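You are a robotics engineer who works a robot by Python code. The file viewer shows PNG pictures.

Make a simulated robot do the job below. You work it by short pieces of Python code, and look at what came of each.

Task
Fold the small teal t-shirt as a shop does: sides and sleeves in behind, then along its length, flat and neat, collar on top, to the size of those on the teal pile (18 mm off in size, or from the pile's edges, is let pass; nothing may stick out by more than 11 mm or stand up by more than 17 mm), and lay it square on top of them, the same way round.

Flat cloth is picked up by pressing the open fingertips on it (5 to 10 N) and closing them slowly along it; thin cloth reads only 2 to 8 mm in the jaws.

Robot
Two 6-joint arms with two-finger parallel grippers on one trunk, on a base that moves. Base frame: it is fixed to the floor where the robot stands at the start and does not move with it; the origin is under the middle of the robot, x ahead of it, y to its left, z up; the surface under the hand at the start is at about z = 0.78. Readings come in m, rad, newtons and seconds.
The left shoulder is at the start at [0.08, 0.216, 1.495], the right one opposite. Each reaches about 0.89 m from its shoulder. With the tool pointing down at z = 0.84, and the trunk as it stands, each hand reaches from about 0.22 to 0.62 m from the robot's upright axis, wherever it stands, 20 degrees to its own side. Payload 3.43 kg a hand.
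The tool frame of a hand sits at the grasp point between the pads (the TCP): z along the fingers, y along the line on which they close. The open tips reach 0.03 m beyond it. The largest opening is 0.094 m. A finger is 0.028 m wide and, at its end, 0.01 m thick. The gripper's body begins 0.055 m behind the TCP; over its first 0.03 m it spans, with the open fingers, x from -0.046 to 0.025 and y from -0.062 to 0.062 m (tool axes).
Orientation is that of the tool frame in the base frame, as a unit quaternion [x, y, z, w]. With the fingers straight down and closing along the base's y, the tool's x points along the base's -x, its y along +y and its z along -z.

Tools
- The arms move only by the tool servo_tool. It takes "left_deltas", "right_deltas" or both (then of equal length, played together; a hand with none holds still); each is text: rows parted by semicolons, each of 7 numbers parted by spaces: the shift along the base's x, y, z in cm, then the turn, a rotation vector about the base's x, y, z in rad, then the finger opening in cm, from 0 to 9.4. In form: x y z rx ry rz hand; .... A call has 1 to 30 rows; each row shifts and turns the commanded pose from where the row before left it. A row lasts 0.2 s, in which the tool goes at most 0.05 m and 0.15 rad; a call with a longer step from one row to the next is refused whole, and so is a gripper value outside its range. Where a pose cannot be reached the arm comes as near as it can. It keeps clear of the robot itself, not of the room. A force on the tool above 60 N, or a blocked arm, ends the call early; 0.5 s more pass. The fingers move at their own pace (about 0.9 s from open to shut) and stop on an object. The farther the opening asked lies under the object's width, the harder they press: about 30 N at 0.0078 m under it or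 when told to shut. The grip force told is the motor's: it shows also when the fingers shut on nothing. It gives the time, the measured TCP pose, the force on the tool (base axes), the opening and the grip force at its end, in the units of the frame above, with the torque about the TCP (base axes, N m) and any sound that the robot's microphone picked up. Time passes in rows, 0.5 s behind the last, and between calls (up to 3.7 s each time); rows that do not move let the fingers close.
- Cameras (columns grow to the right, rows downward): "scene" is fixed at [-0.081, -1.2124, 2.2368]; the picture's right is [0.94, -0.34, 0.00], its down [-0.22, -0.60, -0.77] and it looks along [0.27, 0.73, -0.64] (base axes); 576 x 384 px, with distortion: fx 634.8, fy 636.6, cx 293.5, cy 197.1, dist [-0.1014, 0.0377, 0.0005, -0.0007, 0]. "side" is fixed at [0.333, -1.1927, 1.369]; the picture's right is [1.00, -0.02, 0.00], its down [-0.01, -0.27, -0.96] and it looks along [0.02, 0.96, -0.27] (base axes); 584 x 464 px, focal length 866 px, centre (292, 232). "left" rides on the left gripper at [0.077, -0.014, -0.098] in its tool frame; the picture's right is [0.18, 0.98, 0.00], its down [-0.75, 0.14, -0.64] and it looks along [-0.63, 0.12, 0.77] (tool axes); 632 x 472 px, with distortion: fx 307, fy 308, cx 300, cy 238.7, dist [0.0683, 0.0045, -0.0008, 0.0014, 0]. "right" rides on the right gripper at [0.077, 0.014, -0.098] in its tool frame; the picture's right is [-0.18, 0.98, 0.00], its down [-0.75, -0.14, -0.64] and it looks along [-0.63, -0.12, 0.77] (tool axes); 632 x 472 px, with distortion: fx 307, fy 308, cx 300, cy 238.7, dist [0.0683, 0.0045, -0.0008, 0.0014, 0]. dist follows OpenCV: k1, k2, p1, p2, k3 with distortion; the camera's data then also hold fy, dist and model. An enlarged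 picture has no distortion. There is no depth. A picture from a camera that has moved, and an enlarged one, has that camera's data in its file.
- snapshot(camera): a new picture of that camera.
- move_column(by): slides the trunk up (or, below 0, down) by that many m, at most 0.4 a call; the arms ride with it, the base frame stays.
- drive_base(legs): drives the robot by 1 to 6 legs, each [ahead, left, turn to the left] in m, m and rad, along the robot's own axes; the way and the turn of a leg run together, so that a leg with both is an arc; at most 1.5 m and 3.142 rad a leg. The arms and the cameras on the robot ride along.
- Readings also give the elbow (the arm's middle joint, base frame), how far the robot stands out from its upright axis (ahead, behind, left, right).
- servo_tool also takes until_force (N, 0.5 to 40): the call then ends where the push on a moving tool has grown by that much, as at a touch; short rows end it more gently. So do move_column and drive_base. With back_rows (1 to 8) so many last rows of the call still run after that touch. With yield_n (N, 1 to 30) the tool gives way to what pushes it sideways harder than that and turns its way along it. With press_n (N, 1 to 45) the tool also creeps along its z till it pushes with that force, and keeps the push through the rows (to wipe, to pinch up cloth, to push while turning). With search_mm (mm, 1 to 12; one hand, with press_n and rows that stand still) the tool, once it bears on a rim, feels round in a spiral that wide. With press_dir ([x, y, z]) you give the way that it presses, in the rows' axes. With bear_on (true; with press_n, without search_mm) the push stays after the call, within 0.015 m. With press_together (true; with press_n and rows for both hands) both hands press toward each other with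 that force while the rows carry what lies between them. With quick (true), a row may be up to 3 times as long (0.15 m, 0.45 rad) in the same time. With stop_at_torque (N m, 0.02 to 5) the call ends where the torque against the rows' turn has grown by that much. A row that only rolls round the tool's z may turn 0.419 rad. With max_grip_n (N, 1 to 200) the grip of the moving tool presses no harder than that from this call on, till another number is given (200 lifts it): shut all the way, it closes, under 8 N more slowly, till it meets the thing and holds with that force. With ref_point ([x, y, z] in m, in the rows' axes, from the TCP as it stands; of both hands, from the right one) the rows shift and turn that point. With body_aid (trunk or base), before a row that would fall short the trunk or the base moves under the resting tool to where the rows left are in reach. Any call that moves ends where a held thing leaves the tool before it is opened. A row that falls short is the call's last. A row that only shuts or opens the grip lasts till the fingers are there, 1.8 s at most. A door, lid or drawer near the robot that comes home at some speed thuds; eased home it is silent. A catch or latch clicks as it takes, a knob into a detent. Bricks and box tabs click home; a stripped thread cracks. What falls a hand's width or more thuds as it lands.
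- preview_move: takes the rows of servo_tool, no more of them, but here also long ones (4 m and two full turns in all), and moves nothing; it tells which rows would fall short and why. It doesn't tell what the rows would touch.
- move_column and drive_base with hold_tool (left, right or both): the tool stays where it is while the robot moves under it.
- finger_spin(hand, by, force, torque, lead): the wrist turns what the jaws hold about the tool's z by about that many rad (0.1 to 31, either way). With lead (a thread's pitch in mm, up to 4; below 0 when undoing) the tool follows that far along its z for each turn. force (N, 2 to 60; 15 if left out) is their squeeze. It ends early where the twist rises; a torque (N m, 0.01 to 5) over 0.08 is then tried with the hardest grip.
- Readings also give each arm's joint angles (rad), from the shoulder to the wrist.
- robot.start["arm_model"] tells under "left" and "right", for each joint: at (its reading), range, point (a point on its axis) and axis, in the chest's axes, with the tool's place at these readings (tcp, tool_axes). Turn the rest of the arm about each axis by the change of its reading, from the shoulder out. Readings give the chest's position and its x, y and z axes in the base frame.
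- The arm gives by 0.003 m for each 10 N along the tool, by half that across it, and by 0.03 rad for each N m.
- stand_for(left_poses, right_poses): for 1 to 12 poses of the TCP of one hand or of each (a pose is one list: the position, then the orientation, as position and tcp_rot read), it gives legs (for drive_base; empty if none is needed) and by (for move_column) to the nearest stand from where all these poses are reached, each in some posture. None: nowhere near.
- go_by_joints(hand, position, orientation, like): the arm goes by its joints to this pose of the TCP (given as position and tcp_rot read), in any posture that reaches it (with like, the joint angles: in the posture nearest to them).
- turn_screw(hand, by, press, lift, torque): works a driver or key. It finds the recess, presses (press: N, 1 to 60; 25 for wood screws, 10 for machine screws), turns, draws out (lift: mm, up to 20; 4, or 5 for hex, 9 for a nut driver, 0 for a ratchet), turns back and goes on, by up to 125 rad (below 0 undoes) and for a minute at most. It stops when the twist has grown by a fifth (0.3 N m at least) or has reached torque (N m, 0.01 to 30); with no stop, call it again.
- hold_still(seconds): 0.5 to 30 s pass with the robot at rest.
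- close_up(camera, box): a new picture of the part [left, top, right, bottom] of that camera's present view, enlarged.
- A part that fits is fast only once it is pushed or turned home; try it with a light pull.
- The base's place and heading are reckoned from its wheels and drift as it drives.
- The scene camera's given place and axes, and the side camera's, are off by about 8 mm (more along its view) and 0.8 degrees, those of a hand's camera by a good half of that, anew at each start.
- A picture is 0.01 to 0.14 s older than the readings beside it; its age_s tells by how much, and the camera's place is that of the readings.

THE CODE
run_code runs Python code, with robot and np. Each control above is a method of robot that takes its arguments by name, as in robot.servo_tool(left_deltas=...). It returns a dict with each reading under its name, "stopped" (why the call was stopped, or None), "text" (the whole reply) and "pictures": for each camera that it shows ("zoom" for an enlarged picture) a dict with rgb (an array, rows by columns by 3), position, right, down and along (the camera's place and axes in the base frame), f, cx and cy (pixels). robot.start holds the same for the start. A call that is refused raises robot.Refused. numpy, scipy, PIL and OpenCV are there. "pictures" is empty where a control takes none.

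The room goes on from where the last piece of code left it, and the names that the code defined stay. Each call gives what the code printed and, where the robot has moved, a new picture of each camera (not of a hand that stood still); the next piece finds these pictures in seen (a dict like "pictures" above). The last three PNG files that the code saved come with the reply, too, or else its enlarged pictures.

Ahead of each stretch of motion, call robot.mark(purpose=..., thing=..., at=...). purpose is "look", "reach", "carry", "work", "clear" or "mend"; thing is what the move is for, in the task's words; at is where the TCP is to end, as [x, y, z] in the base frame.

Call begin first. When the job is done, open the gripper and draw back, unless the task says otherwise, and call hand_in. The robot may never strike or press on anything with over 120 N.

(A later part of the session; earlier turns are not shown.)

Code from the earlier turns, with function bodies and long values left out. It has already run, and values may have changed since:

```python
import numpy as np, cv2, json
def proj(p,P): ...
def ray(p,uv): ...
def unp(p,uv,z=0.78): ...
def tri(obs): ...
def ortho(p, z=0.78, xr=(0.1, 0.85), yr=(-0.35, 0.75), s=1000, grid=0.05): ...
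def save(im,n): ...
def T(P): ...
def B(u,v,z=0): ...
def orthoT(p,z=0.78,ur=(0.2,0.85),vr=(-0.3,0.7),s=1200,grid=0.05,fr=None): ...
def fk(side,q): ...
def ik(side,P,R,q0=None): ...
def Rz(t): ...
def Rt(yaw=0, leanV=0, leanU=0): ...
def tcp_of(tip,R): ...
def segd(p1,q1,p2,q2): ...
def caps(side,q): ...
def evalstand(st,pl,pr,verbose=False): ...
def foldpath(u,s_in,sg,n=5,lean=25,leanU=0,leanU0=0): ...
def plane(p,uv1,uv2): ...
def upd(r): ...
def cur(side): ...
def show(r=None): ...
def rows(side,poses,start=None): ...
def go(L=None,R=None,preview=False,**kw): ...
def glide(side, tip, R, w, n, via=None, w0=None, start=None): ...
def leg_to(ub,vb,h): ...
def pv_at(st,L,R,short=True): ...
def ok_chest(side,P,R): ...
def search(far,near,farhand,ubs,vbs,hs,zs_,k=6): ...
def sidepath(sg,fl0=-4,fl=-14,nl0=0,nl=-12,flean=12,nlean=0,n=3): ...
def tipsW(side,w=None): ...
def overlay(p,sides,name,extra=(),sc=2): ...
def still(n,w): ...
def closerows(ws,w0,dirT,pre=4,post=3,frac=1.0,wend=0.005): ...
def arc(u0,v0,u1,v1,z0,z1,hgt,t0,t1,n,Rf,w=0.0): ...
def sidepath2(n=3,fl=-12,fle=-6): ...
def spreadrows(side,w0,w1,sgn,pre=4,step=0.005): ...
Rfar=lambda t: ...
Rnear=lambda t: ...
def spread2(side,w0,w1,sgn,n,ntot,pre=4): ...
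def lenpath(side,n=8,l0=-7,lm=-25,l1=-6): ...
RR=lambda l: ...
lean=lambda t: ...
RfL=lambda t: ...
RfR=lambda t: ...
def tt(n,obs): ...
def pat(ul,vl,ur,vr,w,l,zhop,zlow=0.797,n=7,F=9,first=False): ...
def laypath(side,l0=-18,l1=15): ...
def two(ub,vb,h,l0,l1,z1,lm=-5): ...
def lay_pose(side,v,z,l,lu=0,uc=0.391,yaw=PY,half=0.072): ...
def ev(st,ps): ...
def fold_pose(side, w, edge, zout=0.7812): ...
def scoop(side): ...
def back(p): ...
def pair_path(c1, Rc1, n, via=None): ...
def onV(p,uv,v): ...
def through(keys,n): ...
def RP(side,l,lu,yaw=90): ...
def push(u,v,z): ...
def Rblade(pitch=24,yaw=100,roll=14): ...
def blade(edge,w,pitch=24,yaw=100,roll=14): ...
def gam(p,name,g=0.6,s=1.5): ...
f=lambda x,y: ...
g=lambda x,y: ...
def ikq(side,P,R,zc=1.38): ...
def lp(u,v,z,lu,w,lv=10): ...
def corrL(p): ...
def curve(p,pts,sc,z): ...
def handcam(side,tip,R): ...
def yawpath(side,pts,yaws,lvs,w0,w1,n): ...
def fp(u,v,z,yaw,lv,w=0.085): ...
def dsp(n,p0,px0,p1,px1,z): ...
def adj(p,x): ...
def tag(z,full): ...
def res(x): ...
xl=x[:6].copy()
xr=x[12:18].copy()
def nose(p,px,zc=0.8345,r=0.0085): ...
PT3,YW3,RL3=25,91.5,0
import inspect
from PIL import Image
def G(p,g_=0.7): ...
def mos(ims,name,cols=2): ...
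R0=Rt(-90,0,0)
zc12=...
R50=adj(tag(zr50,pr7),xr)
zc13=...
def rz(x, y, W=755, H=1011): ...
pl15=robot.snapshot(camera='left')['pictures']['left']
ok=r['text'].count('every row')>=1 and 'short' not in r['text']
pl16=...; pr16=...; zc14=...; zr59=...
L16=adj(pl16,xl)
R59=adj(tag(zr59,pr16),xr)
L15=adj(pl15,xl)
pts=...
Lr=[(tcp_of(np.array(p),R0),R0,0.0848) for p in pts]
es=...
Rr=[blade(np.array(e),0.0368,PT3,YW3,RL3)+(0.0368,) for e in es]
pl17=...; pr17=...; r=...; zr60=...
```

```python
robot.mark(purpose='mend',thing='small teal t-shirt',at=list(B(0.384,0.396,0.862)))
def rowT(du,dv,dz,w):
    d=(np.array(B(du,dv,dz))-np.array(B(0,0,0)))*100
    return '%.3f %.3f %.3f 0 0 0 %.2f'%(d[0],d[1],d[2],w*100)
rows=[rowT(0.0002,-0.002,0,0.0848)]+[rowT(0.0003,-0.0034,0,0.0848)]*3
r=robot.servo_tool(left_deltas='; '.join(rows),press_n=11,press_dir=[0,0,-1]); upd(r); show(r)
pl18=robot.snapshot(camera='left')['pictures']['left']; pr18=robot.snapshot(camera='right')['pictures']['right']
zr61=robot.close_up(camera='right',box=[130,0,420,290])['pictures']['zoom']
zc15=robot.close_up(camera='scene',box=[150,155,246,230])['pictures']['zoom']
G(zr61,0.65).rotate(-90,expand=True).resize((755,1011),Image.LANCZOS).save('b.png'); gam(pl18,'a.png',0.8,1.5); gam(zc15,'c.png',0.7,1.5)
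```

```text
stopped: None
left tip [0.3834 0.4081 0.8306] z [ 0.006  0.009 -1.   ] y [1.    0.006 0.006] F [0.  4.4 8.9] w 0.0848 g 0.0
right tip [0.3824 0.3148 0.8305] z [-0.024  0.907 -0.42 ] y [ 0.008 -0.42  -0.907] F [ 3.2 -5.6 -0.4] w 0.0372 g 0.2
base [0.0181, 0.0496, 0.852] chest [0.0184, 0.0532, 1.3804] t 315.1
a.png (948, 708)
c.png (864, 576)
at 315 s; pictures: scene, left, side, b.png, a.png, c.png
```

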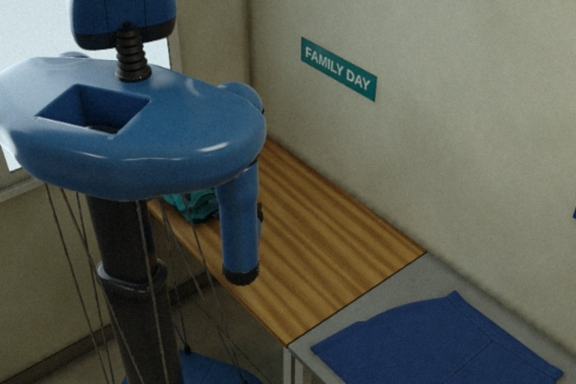

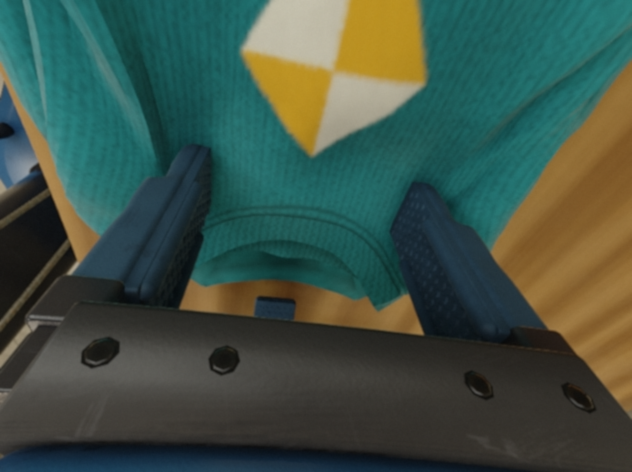

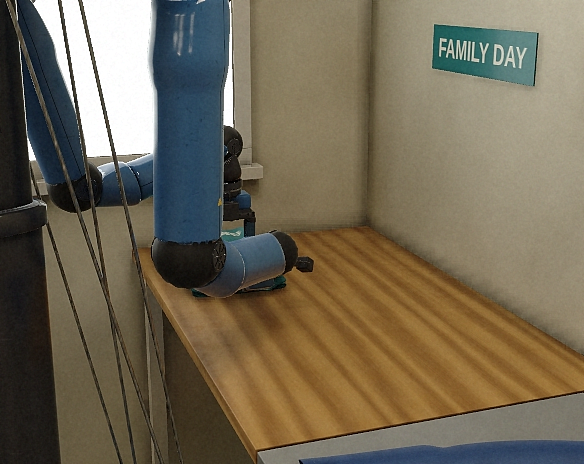

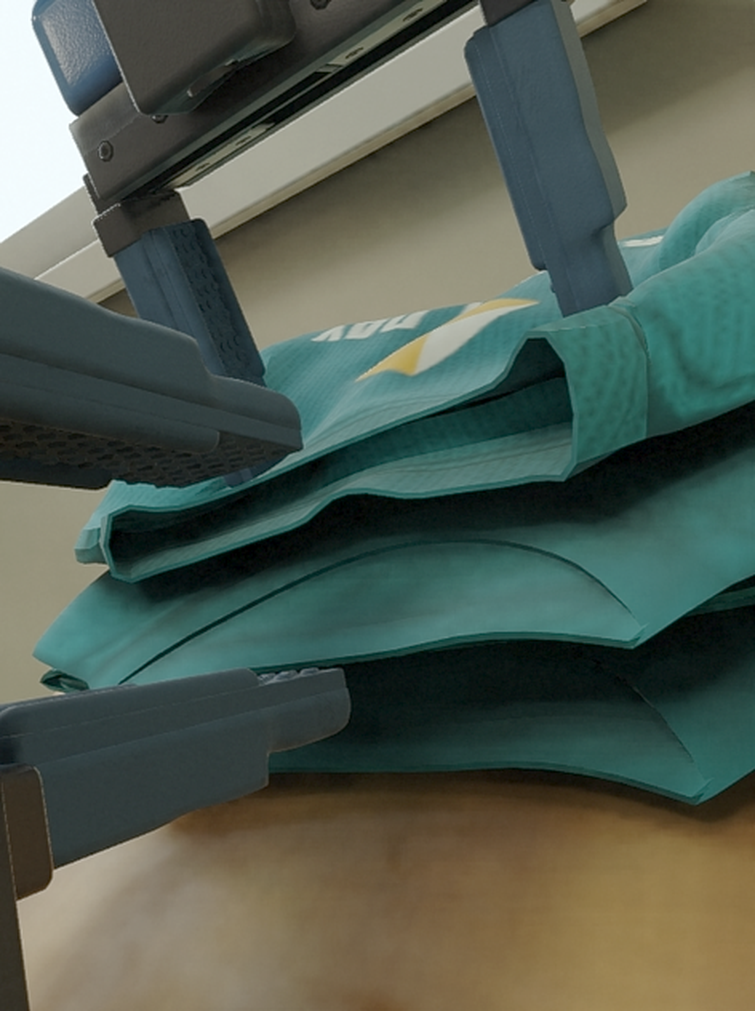

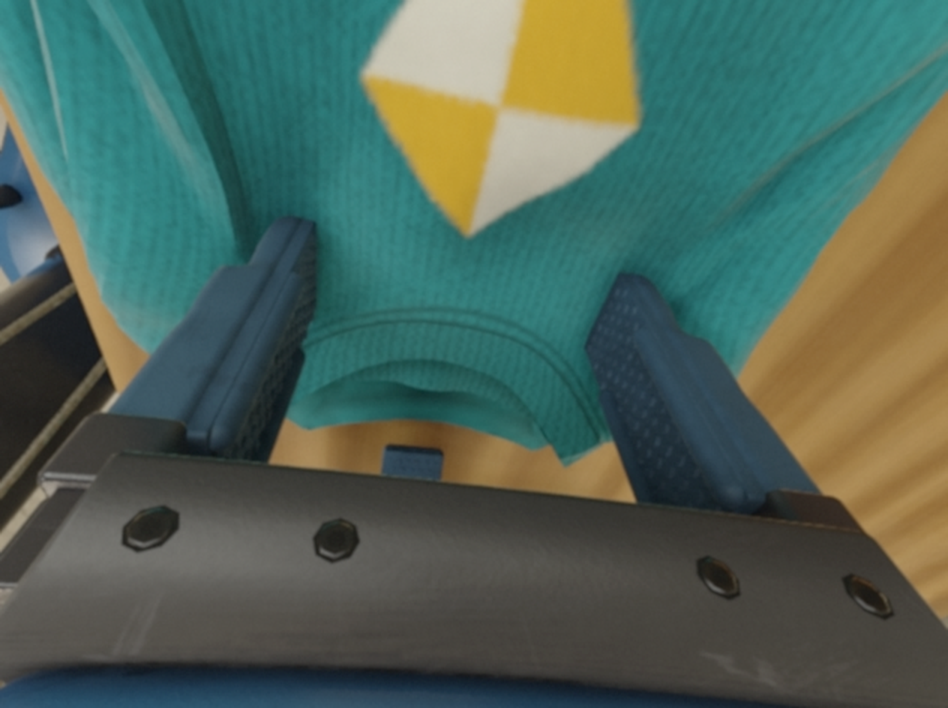

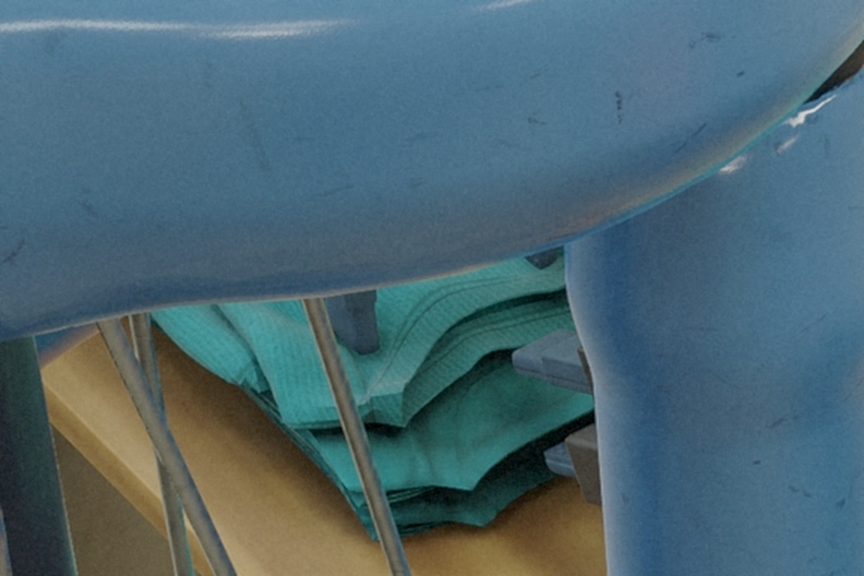

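```python
R60=adj(tag(zr60,pr17),xr); R61=adj(tag(zr61,pr18),xr); L17=adj(pl17,xl); L18=adj(pl18,xl)
for n,P_,uv in [('near tip 60',R60,(108,597)),('near tip 61',R61,(130,580)),('far tip 60',R60,(583,490)),('far tip 61',R61,(570,480)),('near sh 60',R60,(52,553)),('near sh 61',R61,(77,555)),('arch60',R60,(335,507)),('arch61',R61,(350,492))]:
    print(n,[np.round(T(unp(P_,rz(*uv),z)),4)[:2].tolist() for z in (0.826,0.830,0.834)])
tt('far tip 60',[(R60,rz(583,490)),(L17,f(541,461))])
tt('far tip 61',[(R61,rz(570,480)),(L18,f(551,445))])
tt('near tip 60',[(R60,rz(108,597)),(L17,f(300,440))])
scf=robot.snapshot(camera='scene')['pictures']['scene']
for n,z,uv in [('t290 tip',zc12,(455,439)),('t310 tip',zc14,(430,445)),('t315 tip',zc15,(403,428)),('pile tip',zc15,(473,490)),('t290 hem',zc12,(315,412)),('t315 hem',zc15,(268,391)),('t310 sh',zc14,(325,443)),('t315 sh',zc15,(285,427))]:
    print(n,[np.round(T(unp(z,f(*uv),zz)),4)[:2].tolist() for zz in (0.811,0.826,0.832)])
mos([G(z).crop((60,160,400,384)).resize((680,448),Image.LANCZOS) for z in (zc12,zc13,zc14,zc15)],'a.png')
zl=robot.close_up(camera='left',box=[170,190,420,330])['pictures']['zoom']; gam(zl,'b.png',0.7,1.5)
```

```text
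near tip 60 [[0.3221, 0.339], [0.334, 0.3267], [0.346, 0.3144]]
near tip 61 [[0.3224, 0.3491], [0.3343, 0.3359], [0.3463, 0.3228]]
far tip 60 [[0.4338, 0.3387], [0.4365, 0.3265], [0.4392, 0.3142]]
far tip 61 [[0.4308, 0.3459], [0.4338, 0.3331], [0.4367, 0.3202]]
near sh 60 [[0.239, 0.4069], [0.2578, 0.389], [0.2767, 0.3711]]
near sh 61 [[0.2649, 0.3928], [0.2816, 0.3761], [0.2983, 0.3593]]
arch60 [[0.3752, 0.3682], [0.3827, 0.3535], [0.3903, 0.3388]]
arch61 [[0.3753, 0.3784], [0.3829, 0.3629], [0.3904, 0.3473]]
far tip 60 [0.435  0.3367 0.8269] [0.0007 0.0007]
far tip 61 [0.4343 0.3395 0.8286] [0.002 0.002]
near tip 60 [0.3319 0.3312 0.8274] [0.0022 0.0022]
t290 tip [[0.3195, 0.3648], [0.3112, 0.3492], [0.3079, 0.3429]]
t310 tip [[0.3085, 0.3683], [0.3004, 0.3527], [0.2972, 0.3464]]
t315 tip [[0.3053, 0.3859], [0.2972, 0.37], [0.294, 0.3636]]
pile tip [[0.3071, 0.3305], [0.299, 0.3152], [0.2958, 0.3091]]
t290 hem [[0.2802, 0.4201], [0.2724, 0.4039], [0.2692, 0.3974]]
t315 hem [[0.2712, 0.4461], [0.2634, 0.4296], [0.2603, 0.423]]
t310 sh [[0.2726, 0.3989], [0.2648, 0.3829], [0.2617, 0.3765]]
t315 sh [[0.2643, 0.4196], [0.2566, 0.4034], [0.2536, 0.3969]]
b.png (948, 708)
at 320 s; pictures: a.png, b.png
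```

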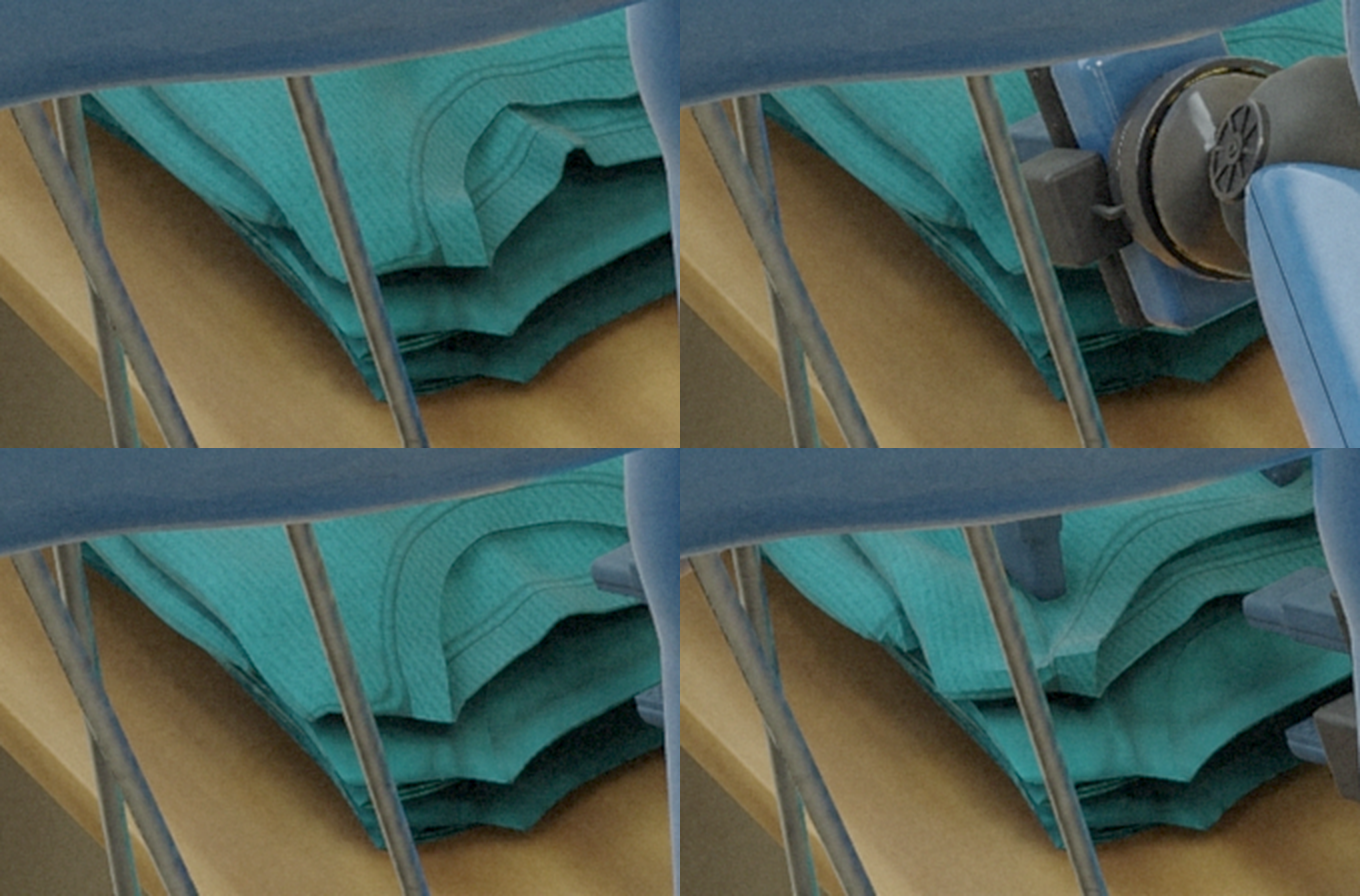

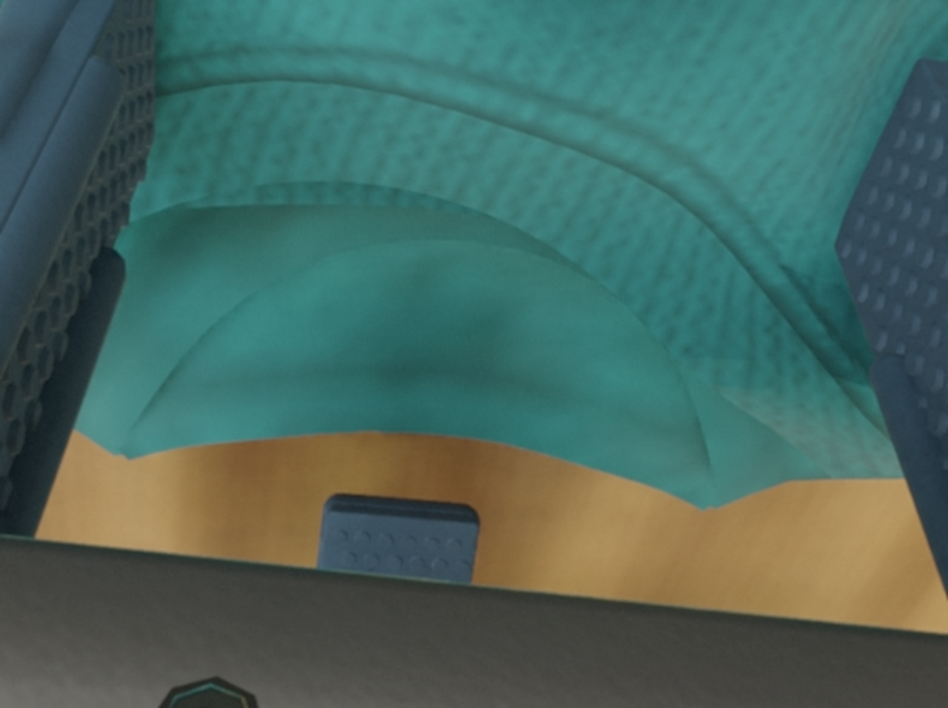

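```python
robot.mark(purpose='mend',thing='small teal t-shirt',at=list(B(0.385,0.525,0.935)))
rows=[rowT(0,0,0.016,0.0848),rowT(0,0.001,0.02,0.0848),rowT(0,0.008,0.02,0.0848),rowT(0.0005,0.025,0.013,0.0848),rowT(0.0005,0.035,0.007,0.0848),rowT(0.0005,0.032,0.002,0.0848),rowT(0,0.016,0,0.0848)]
r=robot.servo_tool(left_deltas='; '.join(rows)); upd(r); show(r)
pl19=robot.snapshot(camera='left')['pictures']['left']; pr19=robot.snapshot(camera='right')['pictures']['right']
zr62=robot.close_up(camera='right',box=[130,0,420,290])['pictures']['zoom']
zc16=robot.close_up(camera='scene',box=[150,155,246,230])['pictures']['zoom']
G(zr62,0.65).rotate(-90,expand=True).resize((755,1011),Image.LANCZOS).save('b.png'); gam(pl19,'a.png',0.8,1.5); gam(zc16,'c.png',0.7,1.5)
```

```text
stopped: None
left tip [0.385  0.5237 0.9049] z [ 0.008 -0.001 -1.   ] y [1.    0.004 0.008] F [-0.1  0.3  1.5] w 0.0848 g 0.0
right tip [0.3828 0.3153 0.8303] z [-0.026  0.907 -0.42 ] y [ 0.007 -0.42  -0.908] F [ 3.  -4.2 -0.3] w 0.0368 g 0.0
base [0.0181, 0.0496, 0.852] chest [0.019, 0.0537, 1.3804] t 321.8
a.png (948, 708)
c.png (864, 576)
at 322 s; pictures: scene, left, side, b.png, a.png, c.png
```

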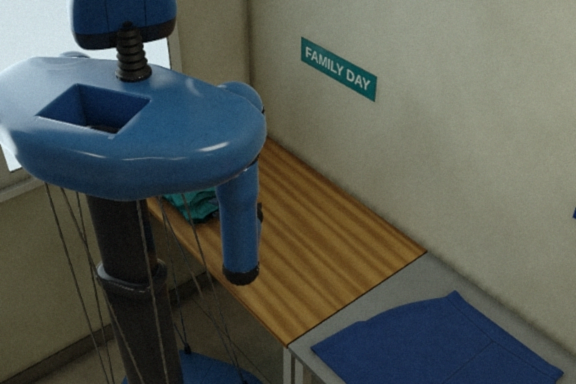

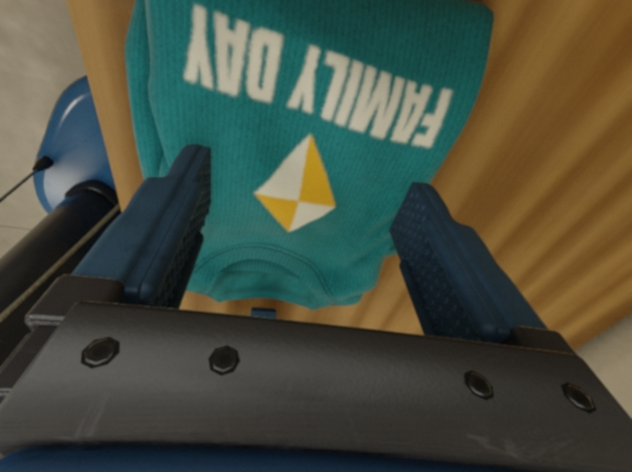

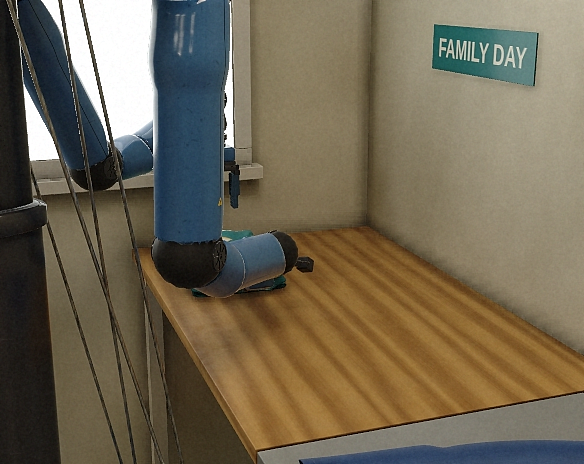

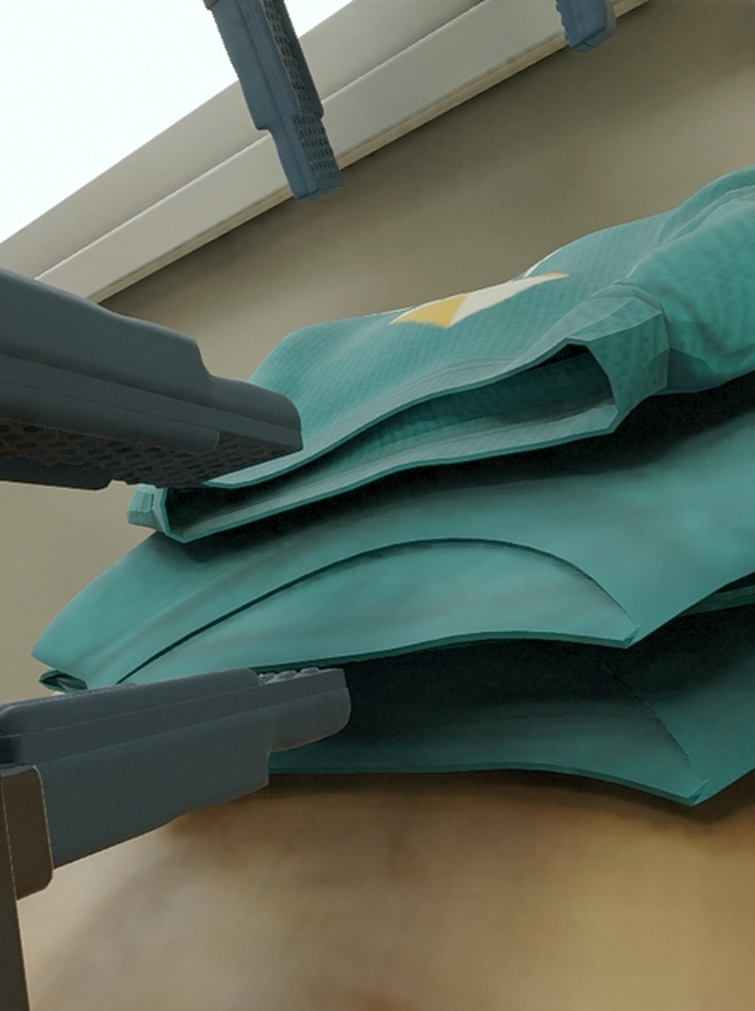

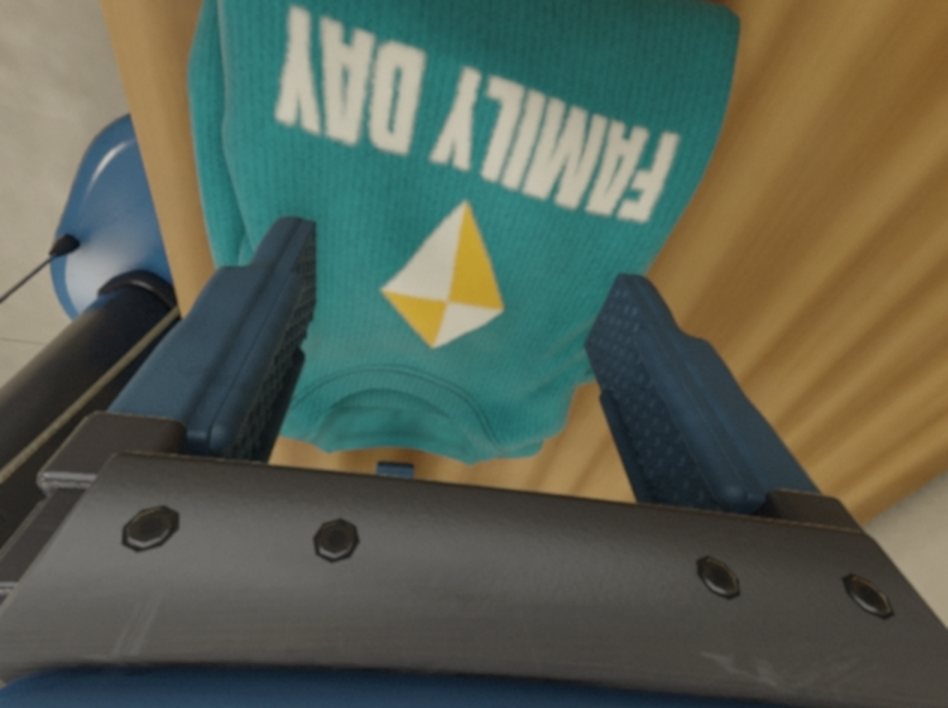

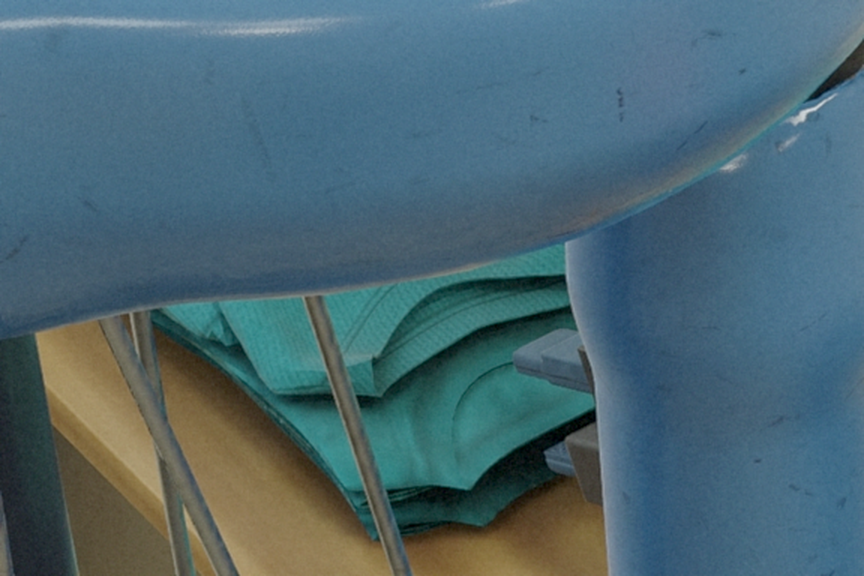

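```python
pl20=robot.snapshot(camera='left')['pictures']['left']; pr20=robot.snapshot(camera='right')['pictures']['right']
zr63=robot.close_up(camera='right',box=[130,0,420,290])['pictures']['zoom']
zs15=robot.close_up(camera='side',box=[125,200,305,310])['pictures']['zoom']
print('diff',np.abs(pl20['rgb'].astype(float)-pl19['rgb']).mean())
L20=adj(pl20,xl); R63=adj(tag(zr63,pr20),xr)
tt('dia right',[(L20,f(505,309)),(R63,rz(570,275))])
tt('dia left',[(L20,f(380,291)),(R63,rz(390,322))])
tt('dia top',[(L20,f(433,350)),(R63,rz(447,327))])
for n,uv in [('Y foot',(289,7)),('D foot',(423,50)),('F foot',(680,133)),('dia tip',(466,200)),('far corner',(738,12)),('near bot edge',(190,70)),('near bot edge',(208,250)),('near bot edge',(203,0)),('near top edge',(222,110)),('far edge',(720,120)),('far edge',(648,270)),('far hem',(578,385)),('far sh',(562,435))]:
    print(n,[np.round(T(unp(L20,f(*uv),z)),4)[:2].tolist() for z in (0.82,0.83,0.845)])
for n,uv in [('near tip',(185,540)),('far tip',(615,432))]:
    print(n,[np.round(T(unp(R63,rz(*uv),z)),4)[:2].tolist() for z in (0.826,0.829)])
gam(zs15,'c.png',0.7,1.5); gam(pl20,'a.png',0.8,1.5)
```

```text
diff 3.8085197203747407
dia right [0.4178 0.4804 0.8471] [0.0002 0.0002]
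dia left [0.3607 0.4845 0.8539] [0.0003 0.0003]
dia top [0.3885 0.4515 0.8485] [0.0003 0.0003]
Y foot [[0.3193, 0.5701], [0.3217, 0.5712], [0.3253, 0.573]]
D foot [[0.3662, 0.5673], [0.3664, 0.5686], [0.3665, 0.5706]]
F foot [[0.4731, 0.5575], [0.468, 0.5593], [0.4604, 0.562]]
dia tip [[0.393, 0.5168], [0.3918, 0.5206], [0.39, 0.5263]]
far corner [[0.4726, 0.5951], [0.4675, 0.595], [0.4599, 0.595]]
near bot edge [[0.2828, 0.5443], [0.287, 0.5467], [0.2933, 0.5504]]
near bot edge [[0.277, 0.4705], [0.2815, 0.4766], [0.2882, 0.4856]]
near bot edge [[0.2912, 0.5658], [0.295, 0.5672], [0.3006, 0.5693]]
near top edge [[0.292, 0.5332], [0.2958, 0.5362], [0.3014, 0.5407]]
far edge [[0.4861, 0.5641], [0.4804, 0.5656], [0.4718, 0.5678]]
far edge [[0.4897, 0.4975], [0.4838, 0.5022], [0.4749, 0.5093]]
far hem [[0.484, 0.4165], [0.4783, 0.4252], [0.4699, 0.4382]]
far sh [[0.4898, 0.3704], [0.4839, 0.3813], [0.4751, 0.3977]]
near tip [[0.3251, 0.3751], [0.334, 0.3637]]
far tip [[0.4358, 0.37], [0.4377, 0.3589]]
c.png (876, 696)
a.png (948, 708)
at 322 s; pictures: c.png, a.png
```

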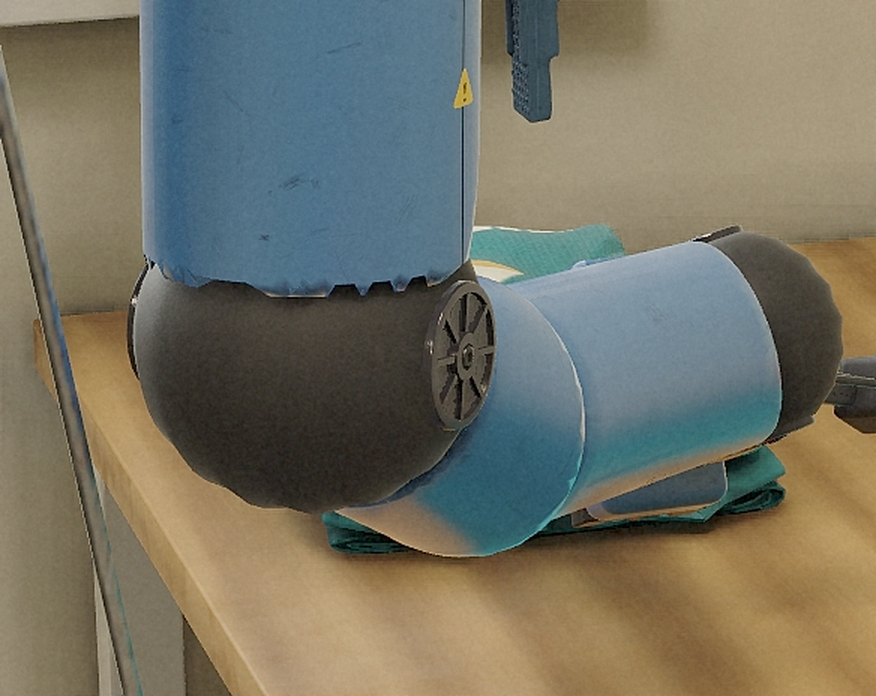

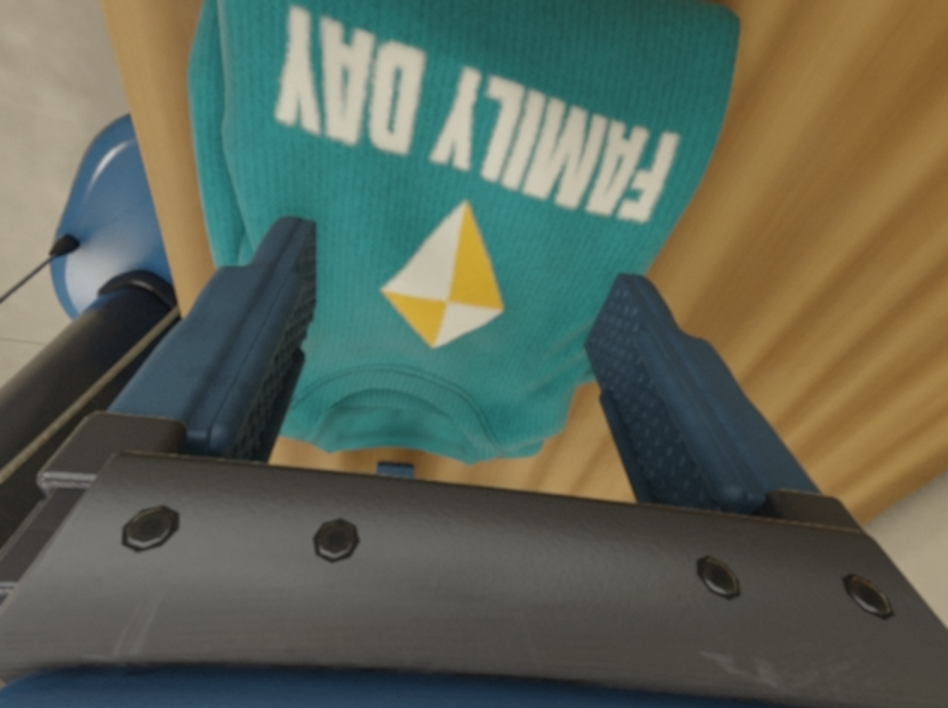

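```python
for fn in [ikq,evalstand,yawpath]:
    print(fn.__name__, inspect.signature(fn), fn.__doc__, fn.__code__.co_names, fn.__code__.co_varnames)
print([k for k in r.keys()])
print(r['text'][:2500])
print(robot.start['arm_model']['right'].keys())
for j in robot.start['arm_model']['right']['joints']: print(j)
```

```text
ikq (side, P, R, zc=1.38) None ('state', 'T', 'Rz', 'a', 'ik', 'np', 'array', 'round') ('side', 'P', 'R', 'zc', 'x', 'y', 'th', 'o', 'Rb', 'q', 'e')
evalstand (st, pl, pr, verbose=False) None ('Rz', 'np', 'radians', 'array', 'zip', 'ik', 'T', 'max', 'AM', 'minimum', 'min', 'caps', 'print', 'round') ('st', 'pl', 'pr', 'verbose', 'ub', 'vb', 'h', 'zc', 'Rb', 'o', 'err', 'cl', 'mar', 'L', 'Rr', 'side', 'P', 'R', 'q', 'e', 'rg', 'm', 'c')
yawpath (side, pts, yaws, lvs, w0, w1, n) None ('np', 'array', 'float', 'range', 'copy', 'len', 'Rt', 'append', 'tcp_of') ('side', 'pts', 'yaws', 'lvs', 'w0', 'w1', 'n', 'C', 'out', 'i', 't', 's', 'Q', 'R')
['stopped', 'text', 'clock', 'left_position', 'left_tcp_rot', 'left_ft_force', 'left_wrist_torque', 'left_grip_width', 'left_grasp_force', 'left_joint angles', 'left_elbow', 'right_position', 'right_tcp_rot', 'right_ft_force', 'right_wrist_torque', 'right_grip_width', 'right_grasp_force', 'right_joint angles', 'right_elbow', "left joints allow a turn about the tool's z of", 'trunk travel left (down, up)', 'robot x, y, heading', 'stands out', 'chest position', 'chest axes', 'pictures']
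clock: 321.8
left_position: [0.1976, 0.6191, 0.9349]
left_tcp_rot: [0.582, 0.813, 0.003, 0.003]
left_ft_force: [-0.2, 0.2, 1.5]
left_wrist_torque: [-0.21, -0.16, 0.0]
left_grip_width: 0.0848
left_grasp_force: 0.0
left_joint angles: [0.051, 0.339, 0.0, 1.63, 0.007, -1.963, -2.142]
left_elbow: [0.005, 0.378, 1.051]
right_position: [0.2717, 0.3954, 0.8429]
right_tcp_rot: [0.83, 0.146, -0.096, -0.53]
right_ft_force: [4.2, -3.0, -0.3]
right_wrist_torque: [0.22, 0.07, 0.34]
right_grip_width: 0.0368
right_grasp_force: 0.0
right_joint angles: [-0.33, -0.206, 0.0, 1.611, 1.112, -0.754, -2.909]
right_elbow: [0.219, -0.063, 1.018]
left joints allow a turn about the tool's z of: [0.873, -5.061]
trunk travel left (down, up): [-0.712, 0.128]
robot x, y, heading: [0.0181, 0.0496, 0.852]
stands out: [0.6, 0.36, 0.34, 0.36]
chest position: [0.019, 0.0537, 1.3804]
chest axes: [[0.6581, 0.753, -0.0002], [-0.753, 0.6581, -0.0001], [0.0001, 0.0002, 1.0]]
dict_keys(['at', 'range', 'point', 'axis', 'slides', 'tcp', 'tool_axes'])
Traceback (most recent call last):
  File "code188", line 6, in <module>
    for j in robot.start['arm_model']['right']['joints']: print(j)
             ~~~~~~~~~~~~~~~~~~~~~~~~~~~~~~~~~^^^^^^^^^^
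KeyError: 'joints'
at 322 s; pictures: none, as the robot has not moved
```

```python
print(robot.start['arm_model']['right']['range']); print(robot.start['arm_model']['left']['range'])
def sideR(s,phi,beta,cam):
    ph,be=np.radians(phi),np.radians(beta)
    n=np.array([-s*np.sin(ph),0,-np.cos(ph)]); Vh=np.array([0,1.,0])
    z=np.cos(be)*n+np.sin(be)*Vh
    x=cam*(np.cos(be)*Vh-np.sin(be)*n)
    y=np.cross(z,x)
    return np.column_stack([x,y,z])
print(ikq('right',*cur('right')), ikq('left',*cur('left')))
for cam in (1,-1):
  for phi in (0,25,45,65):
    for beta in (0,25,45):
        R=sideR(1,phi,beta,cam)
        print('R',cam,phi,beta,ikq('right',tcp_of(np.array([0.48,0.44,0.828]),R),R))
for cam in (1,-1):
  for phi in (0,25,45,65):
    for beta in (0,25):
        R=sideR(-1,phi,beta,cam)
        print('L',cam,phi,beta,ikq('left',tcp_of(np.array([0.288,0.44,0.828]),R),R))
```

```text
[[-0.99, 1.8675], [-1.15192, 2.16421], [0.0, 0.0], [0.03491, 2.56563], [-2.86234, 2.86234], [-2.00713, 2.00713], [-3.00197, 3.00197]]
[[-0.99, 1.8675], [-1.15192, 2.16421], [0.0, 0.0], [0.03491, 2.56563], [-2.86234, 2.86234], [-2.00713, 2.00713], [-3.00197, 3.00197]]
(array([-0.33, -0.21,  0.  ,  1.61,  1.11, -0.75, -2.91]), 0.0) (array([ 0.05,  0.34,  0.  ,  1.63,  0.01, -1.96, -2.14]), 0.0)
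R 1 0 0 (array([-0.71,  1.04,  0.  ,  0.03, -0.33, -1.04, -3.  ]), 0.0872)
R 1 0 25 (array([-0.7 ,  0.43,  0.  ,  1.11, -0.23, -1.06, -3.  ]), 0.1043)
R 1 0 45 (array([-0.67,  0.23,  0.  ,  1.25, -0.26, -0.61, -3.  ]), 0.0986)
R 1 25 0 (array([-0.58,  0.77,  0.  ,  0.69,  0.16, -1.47, -3.  ]), 0.1432)
R 1 25 25 (array([-0.54,  0.48,  0.  ,  1.14,  0.24, -1.29, -3.  ]), 0.129)
R 1 25 45 (array([-0.55,  0.29,  0.  ,  1.31,  0.24, -0.94, -3.  ]), 0.121)
R 1 45 0 (array([-0.45,  0.7 ,  0.  ,  0.83,  0.51, -1.61, -3.  ]), 0.1683)
R 1 45 25 (array([-0.42,  0.52,  0.  ,  1.07,  0.58, -1.41, -3.  ]), 0.1411)
R 1 45 45 (array([-0.42,  0.36,  0.  ,  1.25,  0.61, -1.14, -3.  ]), 0.1268)
R 1 65 0 (array([-0.35,  0.67,  0.  ,  0.8 ,  0.8 , -1.67, -3.  ]), 0.1909)
R 1 65 25 (array([-0.32,  0.54,  0.  ,  0.96,  0.87, -1.46, -3.  ]), 0.152)
R 1 65 45 (array([-0.31,  0.41,  0.  ,  1.1 ,  0.92, -1.24, -3.  ]), 0.1283)
R -1 0 0 (array([-0.58,  0.91,  0.  ,  0.37, -0.  , -1.28, -0.46]), 0.0)
R -1 0 25 (array([-0.5 ,  0.48,  0.  ,  1.11,  0.24, -1.21, -0.59]), 0.0)
R -1 0 45 (array([-0.42,  0.31,  0.  ,  1.22,  0.54, -0.92, -0.82]), 0.0)
R -1 25 0 (array([-0.45,  0.98,  0.  ,  0.22,  0.36, -1.33, -0.68]), 0.0375)
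R -1 25 25 (array([-0.36,  0.73,  0.  ,  0.59,  0.63, -1.28, -0.76]), 0.0)
R -1 25 45 (array([-0.31,  0.48,  0.  ,  0.9 ,  0.89, -1.11, -0.85]), 0.0)
R -1 45 0 (array([-0.37,  0.96,  0.  ,  0.22,  0.58, -1.43, -0.75]), 0.0769)
R -1 45 25 (array([-0.29,  0.88,  0.  ,  0.22,  0.87, -1.28, -0.87]), 0.0321)
R -1 45 45 (array([-0.25,  0.79,  0.  ,  0.22,  1.18, -1.16, -1.06]), 0.0053)
R -1 65 0 (array([-0.31,  0.92,  0.  ,  0.22,  0.77, -1.53, -0.77]), 0.1192)
R -1 65 25 (array([-0.25,  0.84,  0.  ,  0.22,  1.05, -1.38, -0.79]), 0.0729)
R -1 65 45 (array([-0.22,  0.76,  0.  ,  0.22,  1.3 , -1.26, -0.89]), 0.0399)
L 1 0 0 (array([-0.  , -0.04,  0.  ,  1.88,  0.  , -1.83, -2.09]), 0.0)
L 1 0 25 (array([-0.29, -0.15,  0.  ,  1.92, -0.43, -1.65, -1.86]), 0.0)
L 1 25 0 (array([ 0.19, -0.27,  0.  ,  2.02,  0.29, -1.42, -2.29]), 0.0)
L 1 25 25 (array([-0.2 , -0.4 ,  0.  ,  2.05, -0.31, -1.13, -1.74]), 0.0)
L 1 45 0 (array([ 0.4 , -0.4 ,  0.  ,  1.97,  0.68, -1.13, -2.66]), 0.0)
L 1 45 25 (array([-0.07, -0.54,  0.  ,  2.  , -0.17, -0.6 , -1.74]), 0.0)
L 1 65 0 (array([ 0.54, -0.43,  0.  ,  1.83,  1.09, -1.04, -3.  ]), 0.0181)
L 1 65 25 (array([ 0.08, -0.58,  0.  ,  1.82,  1.09, -0.14, -2.9 ]), 0.0)
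L -1 0 0 (array([-0.  , -0.04,  0.  ,  1.88,  0.  , -1.83,  1.05]), 0.0)
L -1 0 25 (array([-0.29, -0.15,  0.  ,  1.92, -0.43, -1.65,  1.28]), 0.0)
L -1 25 0 (array([ 0.19, -0.27,  0.  ,  2.02,  0.29, -1.42,  0.86]), 0.0)
L -1 25 25 (array([ 0.19, -0.46,  0.  ,  2.05, -2.86,  0.96, -2.37]), 0.0632)
L -1 45 0 (array([ 0.4 , -0.4 ,  0.  ,  1.97,  0.68, -1.13,  0.48]), 0.0)
L -1 45 25 (array([ 0.12, -0.55,  0.  ,  1.99, -2.86,  0.56, -2.25]), 0.0224)
L -1 65 0 (array([ 0.6 , -0.42,  0.  ,  1.77,  1.19, -1.08, -0.03]), 0.0)
L -1 65 25 (array([ 0.08, -0.58,  0.  ,  1.82, -2.04,  0.14, -2.91]), 0.0)
at 322 s; pictures: none, as the robot has not moved
```

```python
RL_=sideR(-1,50,0,1); RR_=sideR(1,22,25,-1)
Lr=glide('left',np.array([0.238,0.530,0.852]),RL_,0.035,15,via=[np.array([0.29,0.53,0.905])],w0=0.0848)
Rr=glide('right',np.array([0.535,0.415,0.862]),RR_,0.04,15,via=[np.array([0.385,0.285,0.862]),np.array([0.45,0.30,0.895]),np.array([0.52,0.37,0.885])],w0=0.0368)
def bodypts(p,R,w,side):
    pts=[]
    for x in (-0.046,0.025):
        for y in (-0.062,0.062):
            for z in (-0.055,-0.10): pts.append(p+R@np.array([x,y,z]))
    c=np.array([0.077,0.014 if side=='right' else -0.014,-0.098])
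    for dx in (-0.02,0.025):
        for dy in (-0.025,0.025):
            for dz in (-0.03,0.02): pts.append(p+R@(c+np.array([dx,dy,dz])))
    tips=[p+R@np.array([x,y,0.03]) for x in (-0.014,0.014) for y in (-w/2-0.01,w/2+0.01)]
    return np.array(pts),np.array(tips)
for side,rows in (('left',Lr),('right',Rr)):
    for p,R,w in rows:
        b,t=bodypts(p,R,w,side); k=b[:,2].argmin(); j=t[:,2].argmin()
        print(side,'low body',np.round(b[k],3),'maxV %.3f'%b[:,1].max(),'low tip',np.round(t[j],3))
r=go(Lr,Rr,preview=True); print(r['text'][:400])
```

```text
left low body [0.312 0.549 0.987] maxV 0.626 low tip [0.326 0.538 0.903]
left low body [0.299 0.55  0.984] maxV 0.627 low tip [0.318 0.539 0.9  ]
left low body [0.284 0.55  0.979] maxV 0.628 low tip [0.309 0.539 0.897]
left low body [0.267 0.551 0.973] maxV 0.628 low tip [0.299 0.54  0.893]
left low body [0.25  0.552 0.966] maxV 0.629 low tip [0.289 0.541 0.889]
left low body [0.233 0.552 0.957] maxV 0.630 low tip [0.279 0.541 0.883]
left low body [0.216 0.553 0.948] maxV 0.630 low tip [0.269 0.542 0.878]
left low body [0.201 0.554 0.936] maxV 0.631 low tip [0.26  0.543 0.872]
left low body [0.186 0.554 0.925] maxV 0.631 low tip [0.252 0.543 0.865]
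left low body [0.173 0.554 0.912] maxV 0.631 low tip [0.244 0.543 0.859]
left low body [0.161 0.555 0.9  ] maxV 0.632 low tip [0.237 0.544 0.852]
left low body [0.152 0.555 0.888] maxV 0.632 low tip [0.232 0.544 0.846]
left low body [0.144 0.555 0.877] maxV 0.632 low tip [0.227 0.544 0.84 ]
left low body [0.138 0.555 0.867] maxV 0.632 low tip [0.223 0.544 0.835]
left low body [0.133 0.484 0.859] maxV 0.632 low tip [0.22  0.516 0.831]
right low body [0.406 0.207 0.817] maxV 0.263 low tip [0.396 0.298 0.809]
right low body [0.402 0.201 0.826] maxV 0.265 low tip [0.396 0.292 0.815]
right low body [0.399 0.196 0.838] maxV 0.269 low tip [0.398 0.287 0.823]
right low body [0.399 0.194 0.851] maxV 0.276 low tip [0.403 0.284 0.831]
right low body [0.402 0.196 0.866] maxV 0.285 low tip [0.41  0.284 0.84 ]
right low body [0.483 0.165 0.876] maxV 0.298 low tip [0.42  0.287 0.848]
right low body [0.487 0.17  0.884] maxV 0.313 low tip [0.432 0.295 0.856]
right low body [0.493 0.178 0.893] maxV 0.330 low tip [0.445 0.306 0.862]
right low body [0.499 0.191 0.901] maxV 0.348 low tip [0.459 0.32  0.867]
right low body [0.505 0.206 0.908] maxV 0.365 low tip [0.471 0.335 0.87 ]
right low body [0.558 0.235 0.912] maxV 0.381 low tip [0.54  0.368 0.869]
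right low body [0.563 0.248 0.912] maxV 0.395 low tip [0.549 0.379 0.862]
right low body [0.565 0.26  0.911] maxV 0.407 low tip [0.556 0.389 0.856]
right low body [0.615 0.351 0.907] maxV 0.415 low tip [0.559 0.397 0.85 ]
right low body [0.617 0.356 0.9  ] maxV 0.421 low tip [0.561 0.402 0.845]
Traceback (most recent call last):
  File "code190", line 19, in <module>
    r=go(Lr,Rr,preview=True); print(r['text'][:400])
  File "code10", line 24, in go
    if L is not None: args['left_deltas']=rows('left',L)
                                          ~~~~^^^^^^^^^^
TypeError: 'list' object is not callable
at 322 s; pictures: none, as the robot has not moved
```

```python
import types
from scipy.spatial.transform import Rotation as Rot_
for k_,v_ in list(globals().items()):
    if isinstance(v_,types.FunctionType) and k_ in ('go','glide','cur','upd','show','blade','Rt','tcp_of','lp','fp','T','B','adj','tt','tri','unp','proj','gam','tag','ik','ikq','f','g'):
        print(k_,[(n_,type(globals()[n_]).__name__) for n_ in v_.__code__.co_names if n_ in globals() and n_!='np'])
RB=np.column_stack([np.array(B(*e_))-np.array(B(0,0,0)) for e_ in np.eye(3)])
def rows(side,Ls):
    p0,Rp=cur(side); out=[]
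    for p1,R1,w1 in Ls:
        d=RB@(np.array(p1)-p0)*100
        rv=RB@Rot_.from_matrix(R1@Rp.T).as_rotvec()
        out.append('%.3f %.3f %.3f %.4f %.4f %.4f %.2f'%(*d,*rv,w1*100)); p0,Rp=np.array(p1),R1
    return '; '.join(out)
print(np.round(RB,4)); print(rows('left',Lr)[:200]); print(rows('right',Rr)[:300])
r_=go(Lr,Rr,preview=True); print(r_['text'][:400])
```

```text
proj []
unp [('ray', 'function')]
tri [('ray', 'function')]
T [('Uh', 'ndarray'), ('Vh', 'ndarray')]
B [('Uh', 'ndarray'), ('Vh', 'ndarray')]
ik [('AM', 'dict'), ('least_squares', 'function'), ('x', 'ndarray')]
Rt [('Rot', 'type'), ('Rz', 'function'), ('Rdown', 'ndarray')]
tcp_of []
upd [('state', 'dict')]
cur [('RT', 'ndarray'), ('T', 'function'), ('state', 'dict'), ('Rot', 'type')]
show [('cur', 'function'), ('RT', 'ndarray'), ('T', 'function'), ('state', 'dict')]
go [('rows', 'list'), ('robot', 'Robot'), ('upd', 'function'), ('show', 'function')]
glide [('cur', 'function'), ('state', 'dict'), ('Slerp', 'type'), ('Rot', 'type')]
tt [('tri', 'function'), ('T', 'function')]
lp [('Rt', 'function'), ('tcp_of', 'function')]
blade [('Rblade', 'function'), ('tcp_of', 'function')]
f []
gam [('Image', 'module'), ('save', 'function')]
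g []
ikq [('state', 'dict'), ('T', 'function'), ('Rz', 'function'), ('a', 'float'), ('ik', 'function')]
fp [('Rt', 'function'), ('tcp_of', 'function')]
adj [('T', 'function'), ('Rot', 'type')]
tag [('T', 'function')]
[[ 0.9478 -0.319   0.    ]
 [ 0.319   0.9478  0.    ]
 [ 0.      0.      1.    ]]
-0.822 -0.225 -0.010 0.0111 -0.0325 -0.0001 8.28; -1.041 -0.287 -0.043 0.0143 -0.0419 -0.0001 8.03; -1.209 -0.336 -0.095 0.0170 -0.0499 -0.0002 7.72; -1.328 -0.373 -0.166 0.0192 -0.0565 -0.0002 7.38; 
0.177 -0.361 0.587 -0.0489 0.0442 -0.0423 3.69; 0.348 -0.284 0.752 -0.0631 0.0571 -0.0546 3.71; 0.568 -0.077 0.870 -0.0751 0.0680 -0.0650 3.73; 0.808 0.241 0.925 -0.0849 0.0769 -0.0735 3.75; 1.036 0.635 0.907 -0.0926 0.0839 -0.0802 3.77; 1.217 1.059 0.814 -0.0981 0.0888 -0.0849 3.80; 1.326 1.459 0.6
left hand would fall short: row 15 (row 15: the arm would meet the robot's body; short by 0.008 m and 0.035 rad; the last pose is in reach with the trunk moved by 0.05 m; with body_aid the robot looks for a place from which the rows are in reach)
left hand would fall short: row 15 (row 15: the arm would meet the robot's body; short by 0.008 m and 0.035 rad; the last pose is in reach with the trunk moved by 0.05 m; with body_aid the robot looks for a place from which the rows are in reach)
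at 322 s; pictures: scene, side
```

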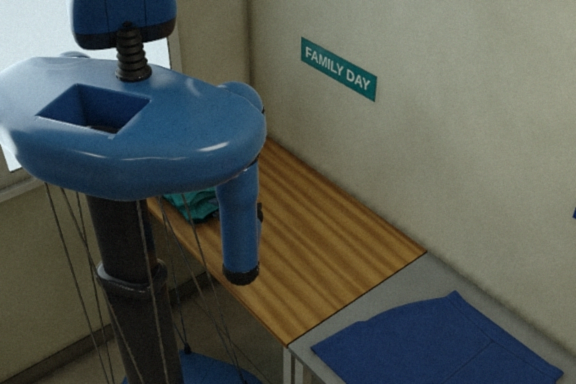

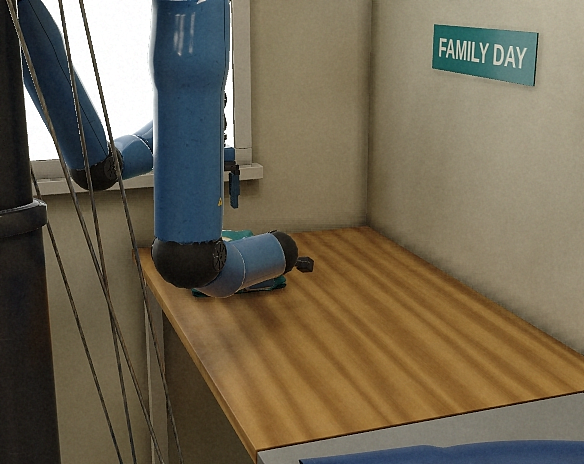

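```python
for phi in (45,40,35,25):
    RL_=sideR(-1,phi,0,1)
    Lr=glide('left',np.array([0.240,0.530,0.852]),RL_,0.035,15,via=[np.array([0.29,0.53,0.905])],w0=0.0848)
    ex=[(tcp_of(np.array(p_),RL_),RL_,0.03) for p_ in [(0.265,0.45,0.84),(0.288,0.445,0.826),(0.288,0.41,0.828),(0.288,0.36,0.828)]]
    exR=[(tcp_of(np.array(p_),RR_),RR_,0.03) for p_ in [(0.50,0.44,0.85),(0.48,0.445,0.828),(0.48,0.41,0.83),(0.48,0.36,0.83)]]
    t_=robot.preview_move(left_deltas=rows('left',Lr+ex),right_deltas=rows('right',Rr+exR))['text']
    print(phi,t_[:400])
```

```text
45 left hand would fall short: row 16, 17, 18, 19 (row 16: the arm would meet the robot's body; short by 0.081 m and 0.0 rad; another posture of the arm reaches the last pose; with body_aid the robot looks for a place from which the rows are in reach)
40 left hand would fall short: row 16, 17, 18, 19 (row 16: the arm would meet the robot's body; short by 0.064 m and 0.0 rad; another posture of the arm reaches the last pose; with body_aid the robot looks for a place from which the rows are in reach)
35 every row is in reach
25 every row is in reach
at 322 s; pictures: scene, side
```

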